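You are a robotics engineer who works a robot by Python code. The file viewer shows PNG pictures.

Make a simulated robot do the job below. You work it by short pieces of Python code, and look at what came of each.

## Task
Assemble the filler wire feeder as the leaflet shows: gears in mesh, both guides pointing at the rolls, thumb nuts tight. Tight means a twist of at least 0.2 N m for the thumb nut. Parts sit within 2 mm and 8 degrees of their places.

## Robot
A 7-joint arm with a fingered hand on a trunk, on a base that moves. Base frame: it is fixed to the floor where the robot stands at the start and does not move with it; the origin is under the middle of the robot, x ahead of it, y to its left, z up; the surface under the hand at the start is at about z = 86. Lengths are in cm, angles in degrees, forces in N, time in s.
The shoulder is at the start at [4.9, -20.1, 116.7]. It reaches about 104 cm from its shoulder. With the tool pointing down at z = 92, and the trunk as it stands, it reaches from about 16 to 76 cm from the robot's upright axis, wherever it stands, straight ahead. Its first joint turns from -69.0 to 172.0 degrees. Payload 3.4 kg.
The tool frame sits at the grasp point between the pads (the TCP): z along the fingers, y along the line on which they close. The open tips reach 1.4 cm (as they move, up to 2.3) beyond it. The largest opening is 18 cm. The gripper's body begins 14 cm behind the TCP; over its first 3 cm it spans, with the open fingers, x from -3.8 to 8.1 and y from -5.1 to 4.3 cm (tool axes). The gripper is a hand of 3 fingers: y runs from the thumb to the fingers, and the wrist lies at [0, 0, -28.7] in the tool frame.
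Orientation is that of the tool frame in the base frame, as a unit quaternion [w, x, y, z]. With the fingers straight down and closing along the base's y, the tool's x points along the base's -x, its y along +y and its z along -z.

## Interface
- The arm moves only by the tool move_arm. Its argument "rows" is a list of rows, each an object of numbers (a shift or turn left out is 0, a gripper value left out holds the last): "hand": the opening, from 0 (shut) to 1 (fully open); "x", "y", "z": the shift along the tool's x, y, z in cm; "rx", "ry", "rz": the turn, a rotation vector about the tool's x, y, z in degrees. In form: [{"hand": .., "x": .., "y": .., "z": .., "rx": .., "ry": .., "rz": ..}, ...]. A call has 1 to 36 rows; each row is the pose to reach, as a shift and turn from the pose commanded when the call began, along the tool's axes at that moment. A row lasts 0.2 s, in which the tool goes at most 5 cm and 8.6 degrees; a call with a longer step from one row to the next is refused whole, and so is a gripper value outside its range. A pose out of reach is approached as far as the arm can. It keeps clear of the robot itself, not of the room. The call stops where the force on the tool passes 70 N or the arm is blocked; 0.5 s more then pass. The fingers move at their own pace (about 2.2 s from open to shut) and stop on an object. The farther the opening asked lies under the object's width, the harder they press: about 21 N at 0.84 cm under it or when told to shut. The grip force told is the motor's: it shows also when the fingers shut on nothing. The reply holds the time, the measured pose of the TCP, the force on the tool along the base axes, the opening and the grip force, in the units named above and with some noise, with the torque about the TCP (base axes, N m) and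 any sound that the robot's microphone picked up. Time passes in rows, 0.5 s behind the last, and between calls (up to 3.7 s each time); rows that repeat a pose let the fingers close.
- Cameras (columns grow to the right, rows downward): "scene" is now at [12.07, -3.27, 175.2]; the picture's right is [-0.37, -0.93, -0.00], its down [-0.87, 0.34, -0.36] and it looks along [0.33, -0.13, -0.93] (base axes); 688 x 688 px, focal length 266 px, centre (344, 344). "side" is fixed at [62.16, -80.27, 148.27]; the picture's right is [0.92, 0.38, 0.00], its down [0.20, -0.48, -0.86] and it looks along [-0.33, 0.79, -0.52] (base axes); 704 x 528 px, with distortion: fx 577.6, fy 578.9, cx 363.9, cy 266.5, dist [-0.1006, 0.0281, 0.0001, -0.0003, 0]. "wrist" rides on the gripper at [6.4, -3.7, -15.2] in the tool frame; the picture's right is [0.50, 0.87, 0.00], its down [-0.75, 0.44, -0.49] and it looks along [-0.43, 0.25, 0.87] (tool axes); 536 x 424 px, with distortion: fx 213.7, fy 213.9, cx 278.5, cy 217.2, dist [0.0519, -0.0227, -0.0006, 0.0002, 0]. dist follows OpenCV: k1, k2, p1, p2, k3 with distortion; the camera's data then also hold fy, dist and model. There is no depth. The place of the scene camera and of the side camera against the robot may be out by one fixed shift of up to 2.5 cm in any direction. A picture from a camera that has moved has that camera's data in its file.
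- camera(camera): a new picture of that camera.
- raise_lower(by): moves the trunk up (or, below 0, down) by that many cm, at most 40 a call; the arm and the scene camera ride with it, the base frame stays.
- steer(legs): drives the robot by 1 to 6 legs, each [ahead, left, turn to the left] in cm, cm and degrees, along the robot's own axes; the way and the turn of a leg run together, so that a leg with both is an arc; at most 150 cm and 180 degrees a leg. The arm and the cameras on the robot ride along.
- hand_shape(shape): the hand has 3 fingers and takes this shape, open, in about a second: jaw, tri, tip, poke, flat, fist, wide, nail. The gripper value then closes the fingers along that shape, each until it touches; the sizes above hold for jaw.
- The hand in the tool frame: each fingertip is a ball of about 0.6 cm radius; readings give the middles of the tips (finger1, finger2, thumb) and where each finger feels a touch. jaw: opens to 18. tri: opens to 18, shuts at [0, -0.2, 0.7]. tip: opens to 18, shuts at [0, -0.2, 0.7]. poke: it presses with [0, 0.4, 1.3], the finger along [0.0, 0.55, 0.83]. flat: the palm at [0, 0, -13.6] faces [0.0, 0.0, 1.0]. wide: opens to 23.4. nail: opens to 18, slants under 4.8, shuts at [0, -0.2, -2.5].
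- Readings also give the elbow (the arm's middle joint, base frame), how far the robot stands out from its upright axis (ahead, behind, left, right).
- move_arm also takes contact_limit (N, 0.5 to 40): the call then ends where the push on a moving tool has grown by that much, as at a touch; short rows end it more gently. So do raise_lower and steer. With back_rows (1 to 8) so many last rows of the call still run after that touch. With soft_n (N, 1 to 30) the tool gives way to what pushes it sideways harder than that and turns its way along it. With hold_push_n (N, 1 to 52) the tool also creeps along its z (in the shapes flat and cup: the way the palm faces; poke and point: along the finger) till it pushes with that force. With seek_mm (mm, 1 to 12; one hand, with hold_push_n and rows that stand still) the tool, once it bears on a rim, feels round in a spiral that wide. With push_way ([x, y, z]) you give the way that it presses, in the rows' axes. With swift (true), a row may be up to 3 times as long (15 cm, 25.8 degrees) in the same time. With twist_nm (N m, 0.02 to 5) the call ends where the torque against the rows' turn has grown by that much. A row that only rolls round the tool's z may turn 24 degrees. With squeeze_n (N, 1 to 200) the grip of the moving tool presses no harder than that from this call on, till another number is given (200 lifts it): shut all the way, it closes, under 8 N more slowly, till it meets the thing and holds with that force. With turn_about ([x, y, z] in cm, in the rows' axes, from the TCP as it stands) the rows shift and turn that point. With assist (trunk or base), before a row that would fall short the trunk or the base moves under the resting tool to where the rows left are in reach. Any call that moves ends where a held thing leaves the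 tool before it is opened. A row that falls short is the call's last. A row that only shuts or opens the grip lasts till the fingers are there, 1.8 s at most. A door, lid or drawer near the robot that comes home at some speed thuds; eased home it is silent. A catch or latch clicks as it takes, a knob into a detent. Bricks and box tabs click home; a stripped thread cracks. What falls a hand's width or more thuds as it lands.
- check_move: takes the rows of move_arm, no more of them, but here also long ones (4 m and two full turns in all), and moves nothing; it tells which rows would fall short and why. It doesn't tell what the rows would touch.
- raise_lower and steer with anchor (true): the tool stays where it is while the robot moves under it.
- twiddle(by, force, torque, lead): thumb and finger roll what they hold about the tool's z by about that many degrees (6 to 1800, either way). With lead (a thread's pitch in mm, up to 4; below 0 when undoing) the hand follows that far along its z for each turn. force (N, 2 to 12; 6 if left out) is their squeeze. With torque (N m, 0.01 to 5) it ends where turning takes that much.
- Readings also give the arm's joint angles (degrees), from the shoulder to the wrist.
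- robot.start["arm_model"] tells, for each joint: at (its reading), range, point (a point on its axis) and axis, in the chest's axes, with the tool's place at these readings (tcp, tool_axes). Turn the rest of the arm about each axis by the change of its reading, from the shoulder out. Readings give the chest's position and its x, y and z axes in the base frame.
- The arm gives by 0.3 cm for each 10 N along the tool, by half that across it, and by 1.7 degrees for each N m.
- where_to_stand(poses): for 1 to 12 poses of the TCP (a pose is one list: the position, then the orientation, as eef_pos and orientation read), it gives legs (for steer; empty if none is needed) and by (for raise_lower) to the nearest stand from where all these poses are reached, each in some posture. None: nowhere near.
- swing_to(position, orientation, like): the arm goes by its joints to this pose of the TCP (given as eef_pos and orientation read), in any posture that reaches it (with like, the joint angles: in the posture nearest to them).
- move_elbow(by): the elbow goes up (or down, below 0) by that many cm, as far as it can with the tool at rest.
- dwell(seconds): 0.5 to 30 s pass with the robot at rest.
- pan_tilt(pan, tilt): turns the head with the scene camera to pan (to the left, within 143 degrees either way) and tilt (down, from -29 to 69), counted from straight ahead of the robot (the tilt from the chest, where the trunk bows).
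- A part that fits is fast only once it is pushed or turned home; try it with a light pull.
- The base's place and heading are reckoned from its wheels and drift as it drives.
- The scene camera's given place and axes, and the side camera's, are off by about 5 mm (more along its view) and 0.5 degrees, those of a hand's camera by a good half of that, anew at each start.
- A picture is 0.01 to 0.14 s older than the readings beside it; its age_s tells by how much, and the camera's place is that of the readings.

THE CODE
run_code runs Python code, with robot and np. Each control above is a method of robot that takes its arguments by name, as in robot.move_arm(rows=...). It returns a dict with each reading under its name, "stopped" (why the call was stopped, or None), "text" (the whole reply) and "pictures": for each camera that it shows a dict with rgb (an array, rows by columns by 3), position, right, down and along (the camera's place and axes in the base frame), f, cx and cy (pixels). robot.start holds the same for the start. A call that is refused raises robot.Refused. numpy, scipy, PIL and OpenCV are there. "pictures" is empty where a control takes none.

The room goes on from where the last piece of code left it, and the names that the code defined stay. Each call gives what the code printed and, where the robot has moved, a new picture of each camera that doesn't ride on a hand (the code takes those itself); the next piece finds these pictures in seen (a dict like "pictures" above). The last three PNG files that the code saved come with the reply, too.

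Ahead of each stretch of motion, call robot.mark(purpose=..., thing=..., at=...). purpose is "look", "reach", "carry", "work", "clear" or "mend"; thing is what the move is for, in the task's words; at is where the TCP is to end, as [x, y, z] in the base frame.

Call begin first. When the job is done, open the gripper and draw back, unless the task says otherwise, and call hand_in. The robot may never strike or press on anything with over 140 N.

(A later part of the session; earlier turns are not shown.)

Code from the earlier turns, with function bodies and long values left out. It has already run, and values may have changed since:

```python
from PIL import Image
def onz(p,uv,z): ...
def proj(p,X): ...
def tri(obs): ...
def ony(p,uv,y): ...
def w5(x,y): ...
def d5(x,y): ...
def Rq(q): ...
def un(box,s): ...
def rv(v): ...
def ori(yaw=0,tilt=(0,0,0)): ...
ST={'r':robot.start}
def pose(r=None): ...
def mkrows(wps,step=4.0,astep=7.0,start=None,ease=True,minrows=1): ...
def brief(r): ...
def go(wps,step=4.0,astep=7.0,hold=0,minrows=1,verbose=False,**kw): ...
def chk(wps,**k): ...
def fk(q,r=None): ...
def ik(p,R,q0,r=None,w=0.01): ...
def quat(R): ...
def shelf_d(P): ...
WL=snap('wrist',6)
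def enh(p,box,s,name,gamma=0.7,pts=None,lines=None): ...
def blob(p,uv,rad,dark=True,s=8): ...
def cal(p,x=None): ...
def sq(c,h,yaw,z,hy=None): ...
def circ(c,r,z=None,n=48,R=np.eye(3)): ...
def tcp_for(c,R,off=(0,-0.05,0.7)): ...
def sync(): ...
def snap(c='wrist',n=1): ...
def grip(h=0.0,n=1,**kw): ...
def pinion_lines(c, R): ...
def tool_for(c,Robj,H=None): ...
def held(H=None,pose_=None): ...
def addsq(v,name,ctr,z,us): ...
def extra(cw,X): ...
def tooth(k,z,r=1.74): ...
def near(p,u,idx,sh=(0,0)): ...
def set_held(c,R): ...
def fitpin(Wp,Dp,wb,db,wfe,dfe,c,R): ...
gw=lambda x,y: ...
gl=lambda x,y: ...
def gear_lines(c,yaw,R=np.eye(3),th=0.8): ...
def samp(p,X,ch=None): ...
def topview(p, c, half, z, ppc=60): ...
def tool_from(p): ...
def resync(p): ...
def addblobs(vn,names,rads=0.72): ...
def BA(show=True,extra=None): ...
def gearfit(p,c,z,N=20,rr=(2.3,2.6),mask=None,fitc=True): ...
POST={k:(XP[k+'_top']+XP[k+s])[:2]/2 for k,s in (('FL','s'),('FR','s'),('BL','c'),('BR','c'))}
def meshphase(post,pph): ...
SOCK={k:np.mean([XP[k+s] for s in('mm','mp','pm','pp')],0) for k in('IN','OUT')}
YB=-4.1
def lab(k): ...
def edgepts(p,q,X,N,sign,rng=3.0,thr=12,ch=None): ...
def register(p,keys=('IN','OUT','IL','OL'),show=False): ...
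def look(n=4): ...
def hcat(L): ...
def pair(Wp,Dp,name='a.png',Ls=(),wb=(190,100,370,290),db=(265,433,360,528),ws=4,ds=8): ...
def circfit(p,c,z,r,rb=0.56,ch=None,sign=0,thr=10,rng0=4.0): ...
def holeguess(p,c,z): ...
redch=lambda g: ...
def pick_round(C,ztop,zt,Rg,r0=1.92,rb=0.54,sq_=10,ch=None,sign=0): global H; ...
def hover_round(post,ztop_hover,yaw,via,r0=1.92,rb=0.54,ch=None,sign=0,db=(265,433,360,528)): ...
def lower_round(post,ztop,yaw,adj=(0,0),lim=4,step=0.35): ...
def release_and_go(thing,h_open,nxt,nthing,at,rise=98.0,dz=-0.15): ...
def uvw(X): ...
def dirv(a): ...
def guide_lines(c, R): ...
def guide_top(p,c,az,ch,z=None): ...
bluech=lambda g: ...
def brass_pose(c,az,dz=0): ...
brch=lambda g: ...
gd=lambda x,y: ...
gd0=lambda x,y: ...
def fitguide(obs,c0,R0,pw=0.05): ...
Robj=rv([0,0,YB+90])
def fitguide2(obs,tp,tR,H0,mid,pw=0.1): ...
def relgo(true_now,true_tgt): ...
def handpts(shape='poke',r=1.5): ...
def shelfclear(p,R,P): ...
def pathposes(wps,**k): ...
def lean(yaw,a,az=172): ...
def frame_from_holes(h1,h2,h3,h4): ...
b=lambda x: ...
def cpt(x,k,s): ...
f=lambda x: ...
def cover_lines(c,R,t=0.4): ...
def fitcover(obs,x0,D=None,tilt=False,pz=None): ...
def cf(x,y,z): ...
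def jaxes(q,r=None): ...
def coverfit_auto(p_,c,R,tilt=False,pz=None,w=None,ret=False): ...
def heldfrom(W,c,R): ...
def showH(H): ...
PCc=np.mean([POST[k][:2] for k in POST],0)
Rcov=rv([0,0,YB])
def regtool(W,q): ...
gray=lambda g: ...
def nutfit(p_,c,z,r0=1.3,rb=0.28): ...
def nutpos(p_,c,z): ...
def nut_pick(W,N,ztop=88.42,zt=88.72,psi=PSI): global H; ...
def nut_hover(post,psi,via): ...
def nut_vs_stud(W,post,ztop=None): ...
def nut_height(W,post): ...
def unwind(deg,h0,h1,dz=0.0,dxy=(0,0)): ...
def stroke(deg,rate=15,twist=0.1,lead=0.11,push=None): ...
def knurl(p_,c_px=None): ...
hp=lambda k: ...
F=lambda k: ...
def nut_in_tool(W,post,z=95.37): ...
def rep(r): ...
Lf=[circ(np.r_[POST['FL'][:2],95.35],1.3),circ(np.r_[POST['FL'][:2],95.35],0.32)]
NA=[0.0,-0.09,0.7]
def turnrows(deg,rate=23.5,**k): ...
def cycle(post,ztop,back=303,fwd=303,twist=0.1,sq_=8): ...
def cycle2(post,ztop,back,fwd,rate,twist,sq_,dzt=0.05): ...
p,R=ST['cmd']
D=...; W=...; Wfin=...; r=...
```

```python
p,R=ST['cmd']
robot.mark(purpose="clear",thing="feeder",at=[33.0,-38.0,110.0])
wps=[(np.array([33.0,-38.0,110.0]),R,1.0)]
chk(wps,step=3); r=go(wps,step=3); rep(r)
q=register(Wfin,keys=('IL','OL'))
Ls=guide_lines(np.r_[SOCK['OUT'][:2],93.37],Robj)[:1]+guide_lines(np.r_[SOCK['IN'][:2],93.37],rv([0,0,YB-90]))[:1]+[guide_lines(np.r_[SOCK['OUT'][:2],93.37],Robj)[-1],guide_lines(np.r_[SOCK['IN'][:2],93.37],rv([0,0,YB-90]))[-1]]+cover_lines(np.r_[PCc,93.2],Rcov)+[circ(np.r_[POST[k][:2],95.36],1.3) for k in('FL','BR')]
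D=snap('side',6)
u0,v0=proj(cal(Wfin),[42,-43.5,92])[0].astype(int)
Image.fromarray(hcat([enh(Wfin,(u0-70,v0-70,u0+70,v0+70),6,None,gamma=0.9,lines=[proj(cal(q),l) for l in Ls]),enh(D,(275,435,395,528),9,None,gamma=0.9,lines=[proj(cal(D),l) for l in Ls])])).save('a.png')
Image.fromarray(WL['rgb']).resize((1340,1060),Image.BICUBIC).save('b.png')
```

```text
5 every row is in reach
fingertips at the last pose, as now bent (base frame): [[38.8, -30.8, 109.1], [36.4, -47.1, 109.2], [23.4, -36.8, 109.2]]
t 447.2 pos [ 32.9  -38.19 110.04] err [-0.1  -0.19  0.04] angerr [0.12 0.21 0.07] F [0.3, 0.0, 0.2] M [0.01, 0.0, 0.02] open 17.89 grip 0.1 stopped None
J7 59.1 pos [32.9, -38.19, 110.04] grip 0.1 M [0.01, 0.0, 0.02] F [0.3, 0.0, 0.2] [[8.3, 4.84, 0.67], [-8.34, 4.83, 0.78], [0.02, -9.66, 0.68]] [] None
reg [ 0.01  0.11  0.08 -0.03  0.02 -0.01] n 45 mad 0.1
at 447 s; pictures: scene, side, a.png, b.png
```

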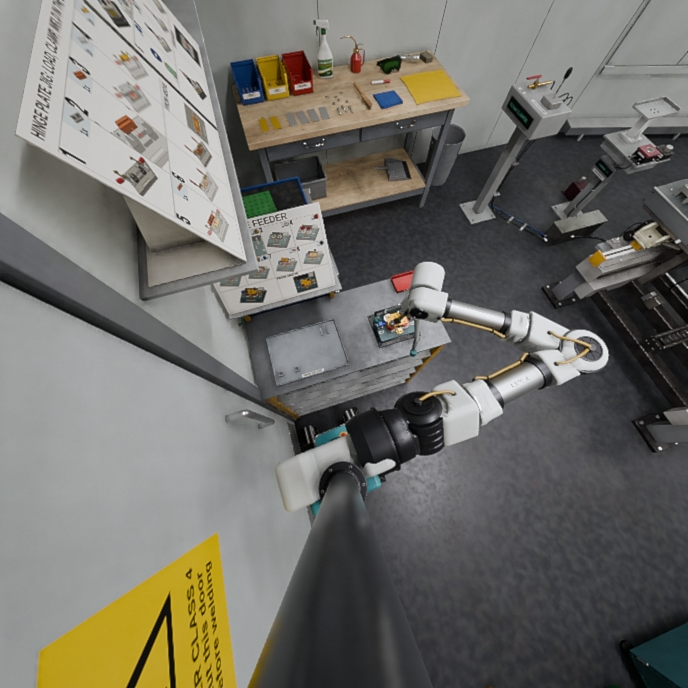

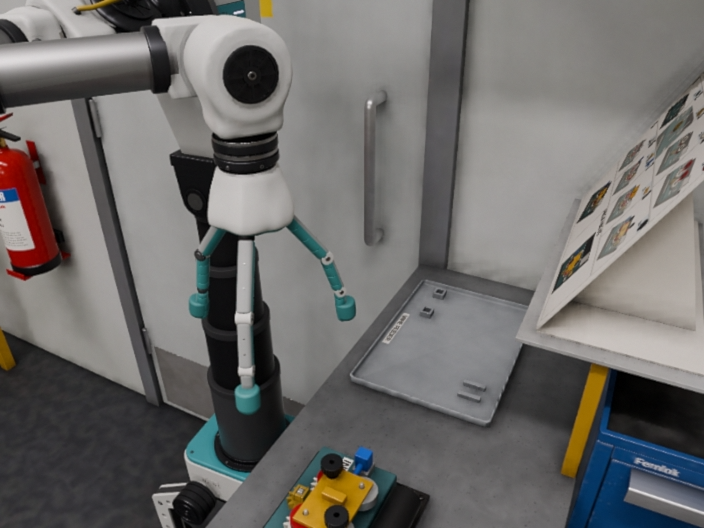

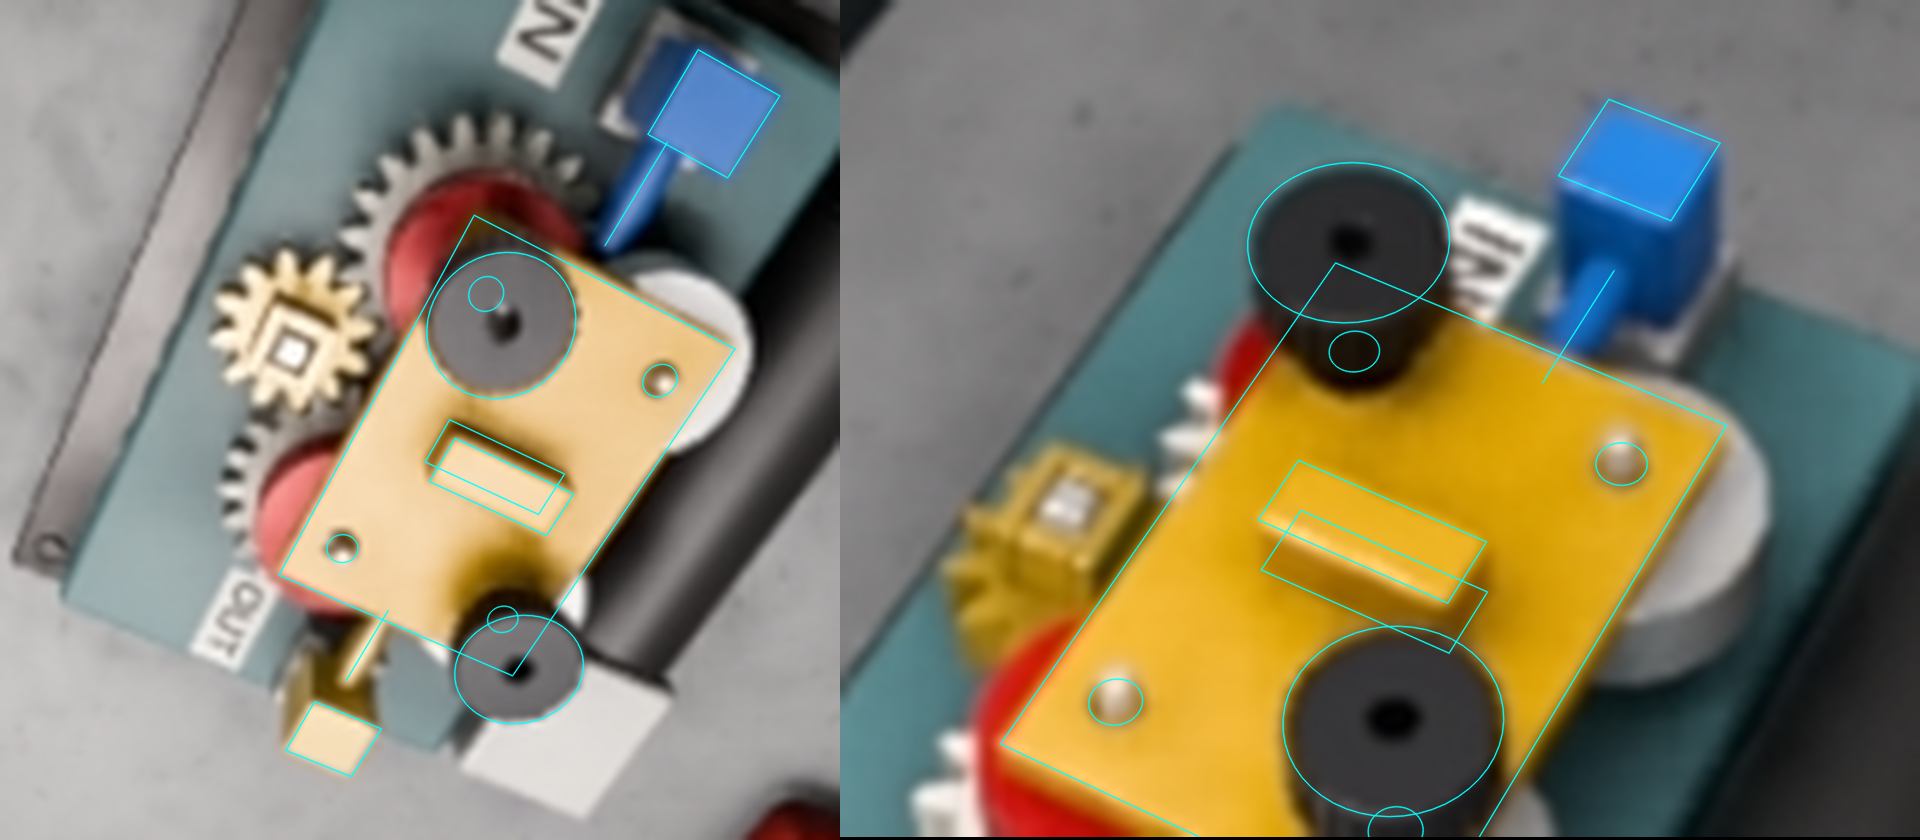

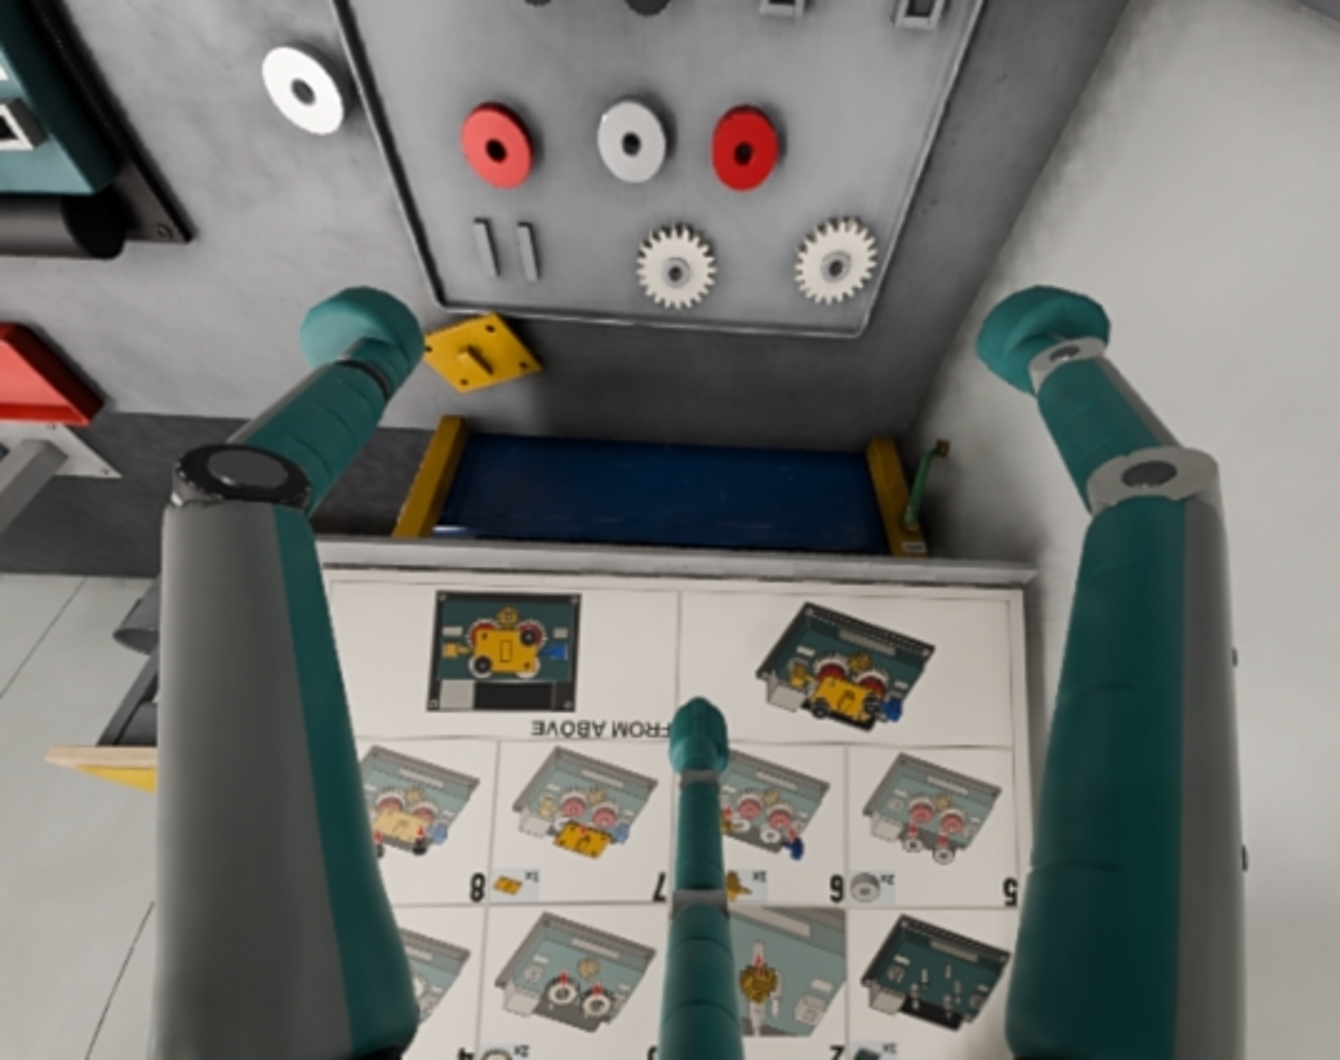

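Request:
hand_in()

```text
Handed in.
```

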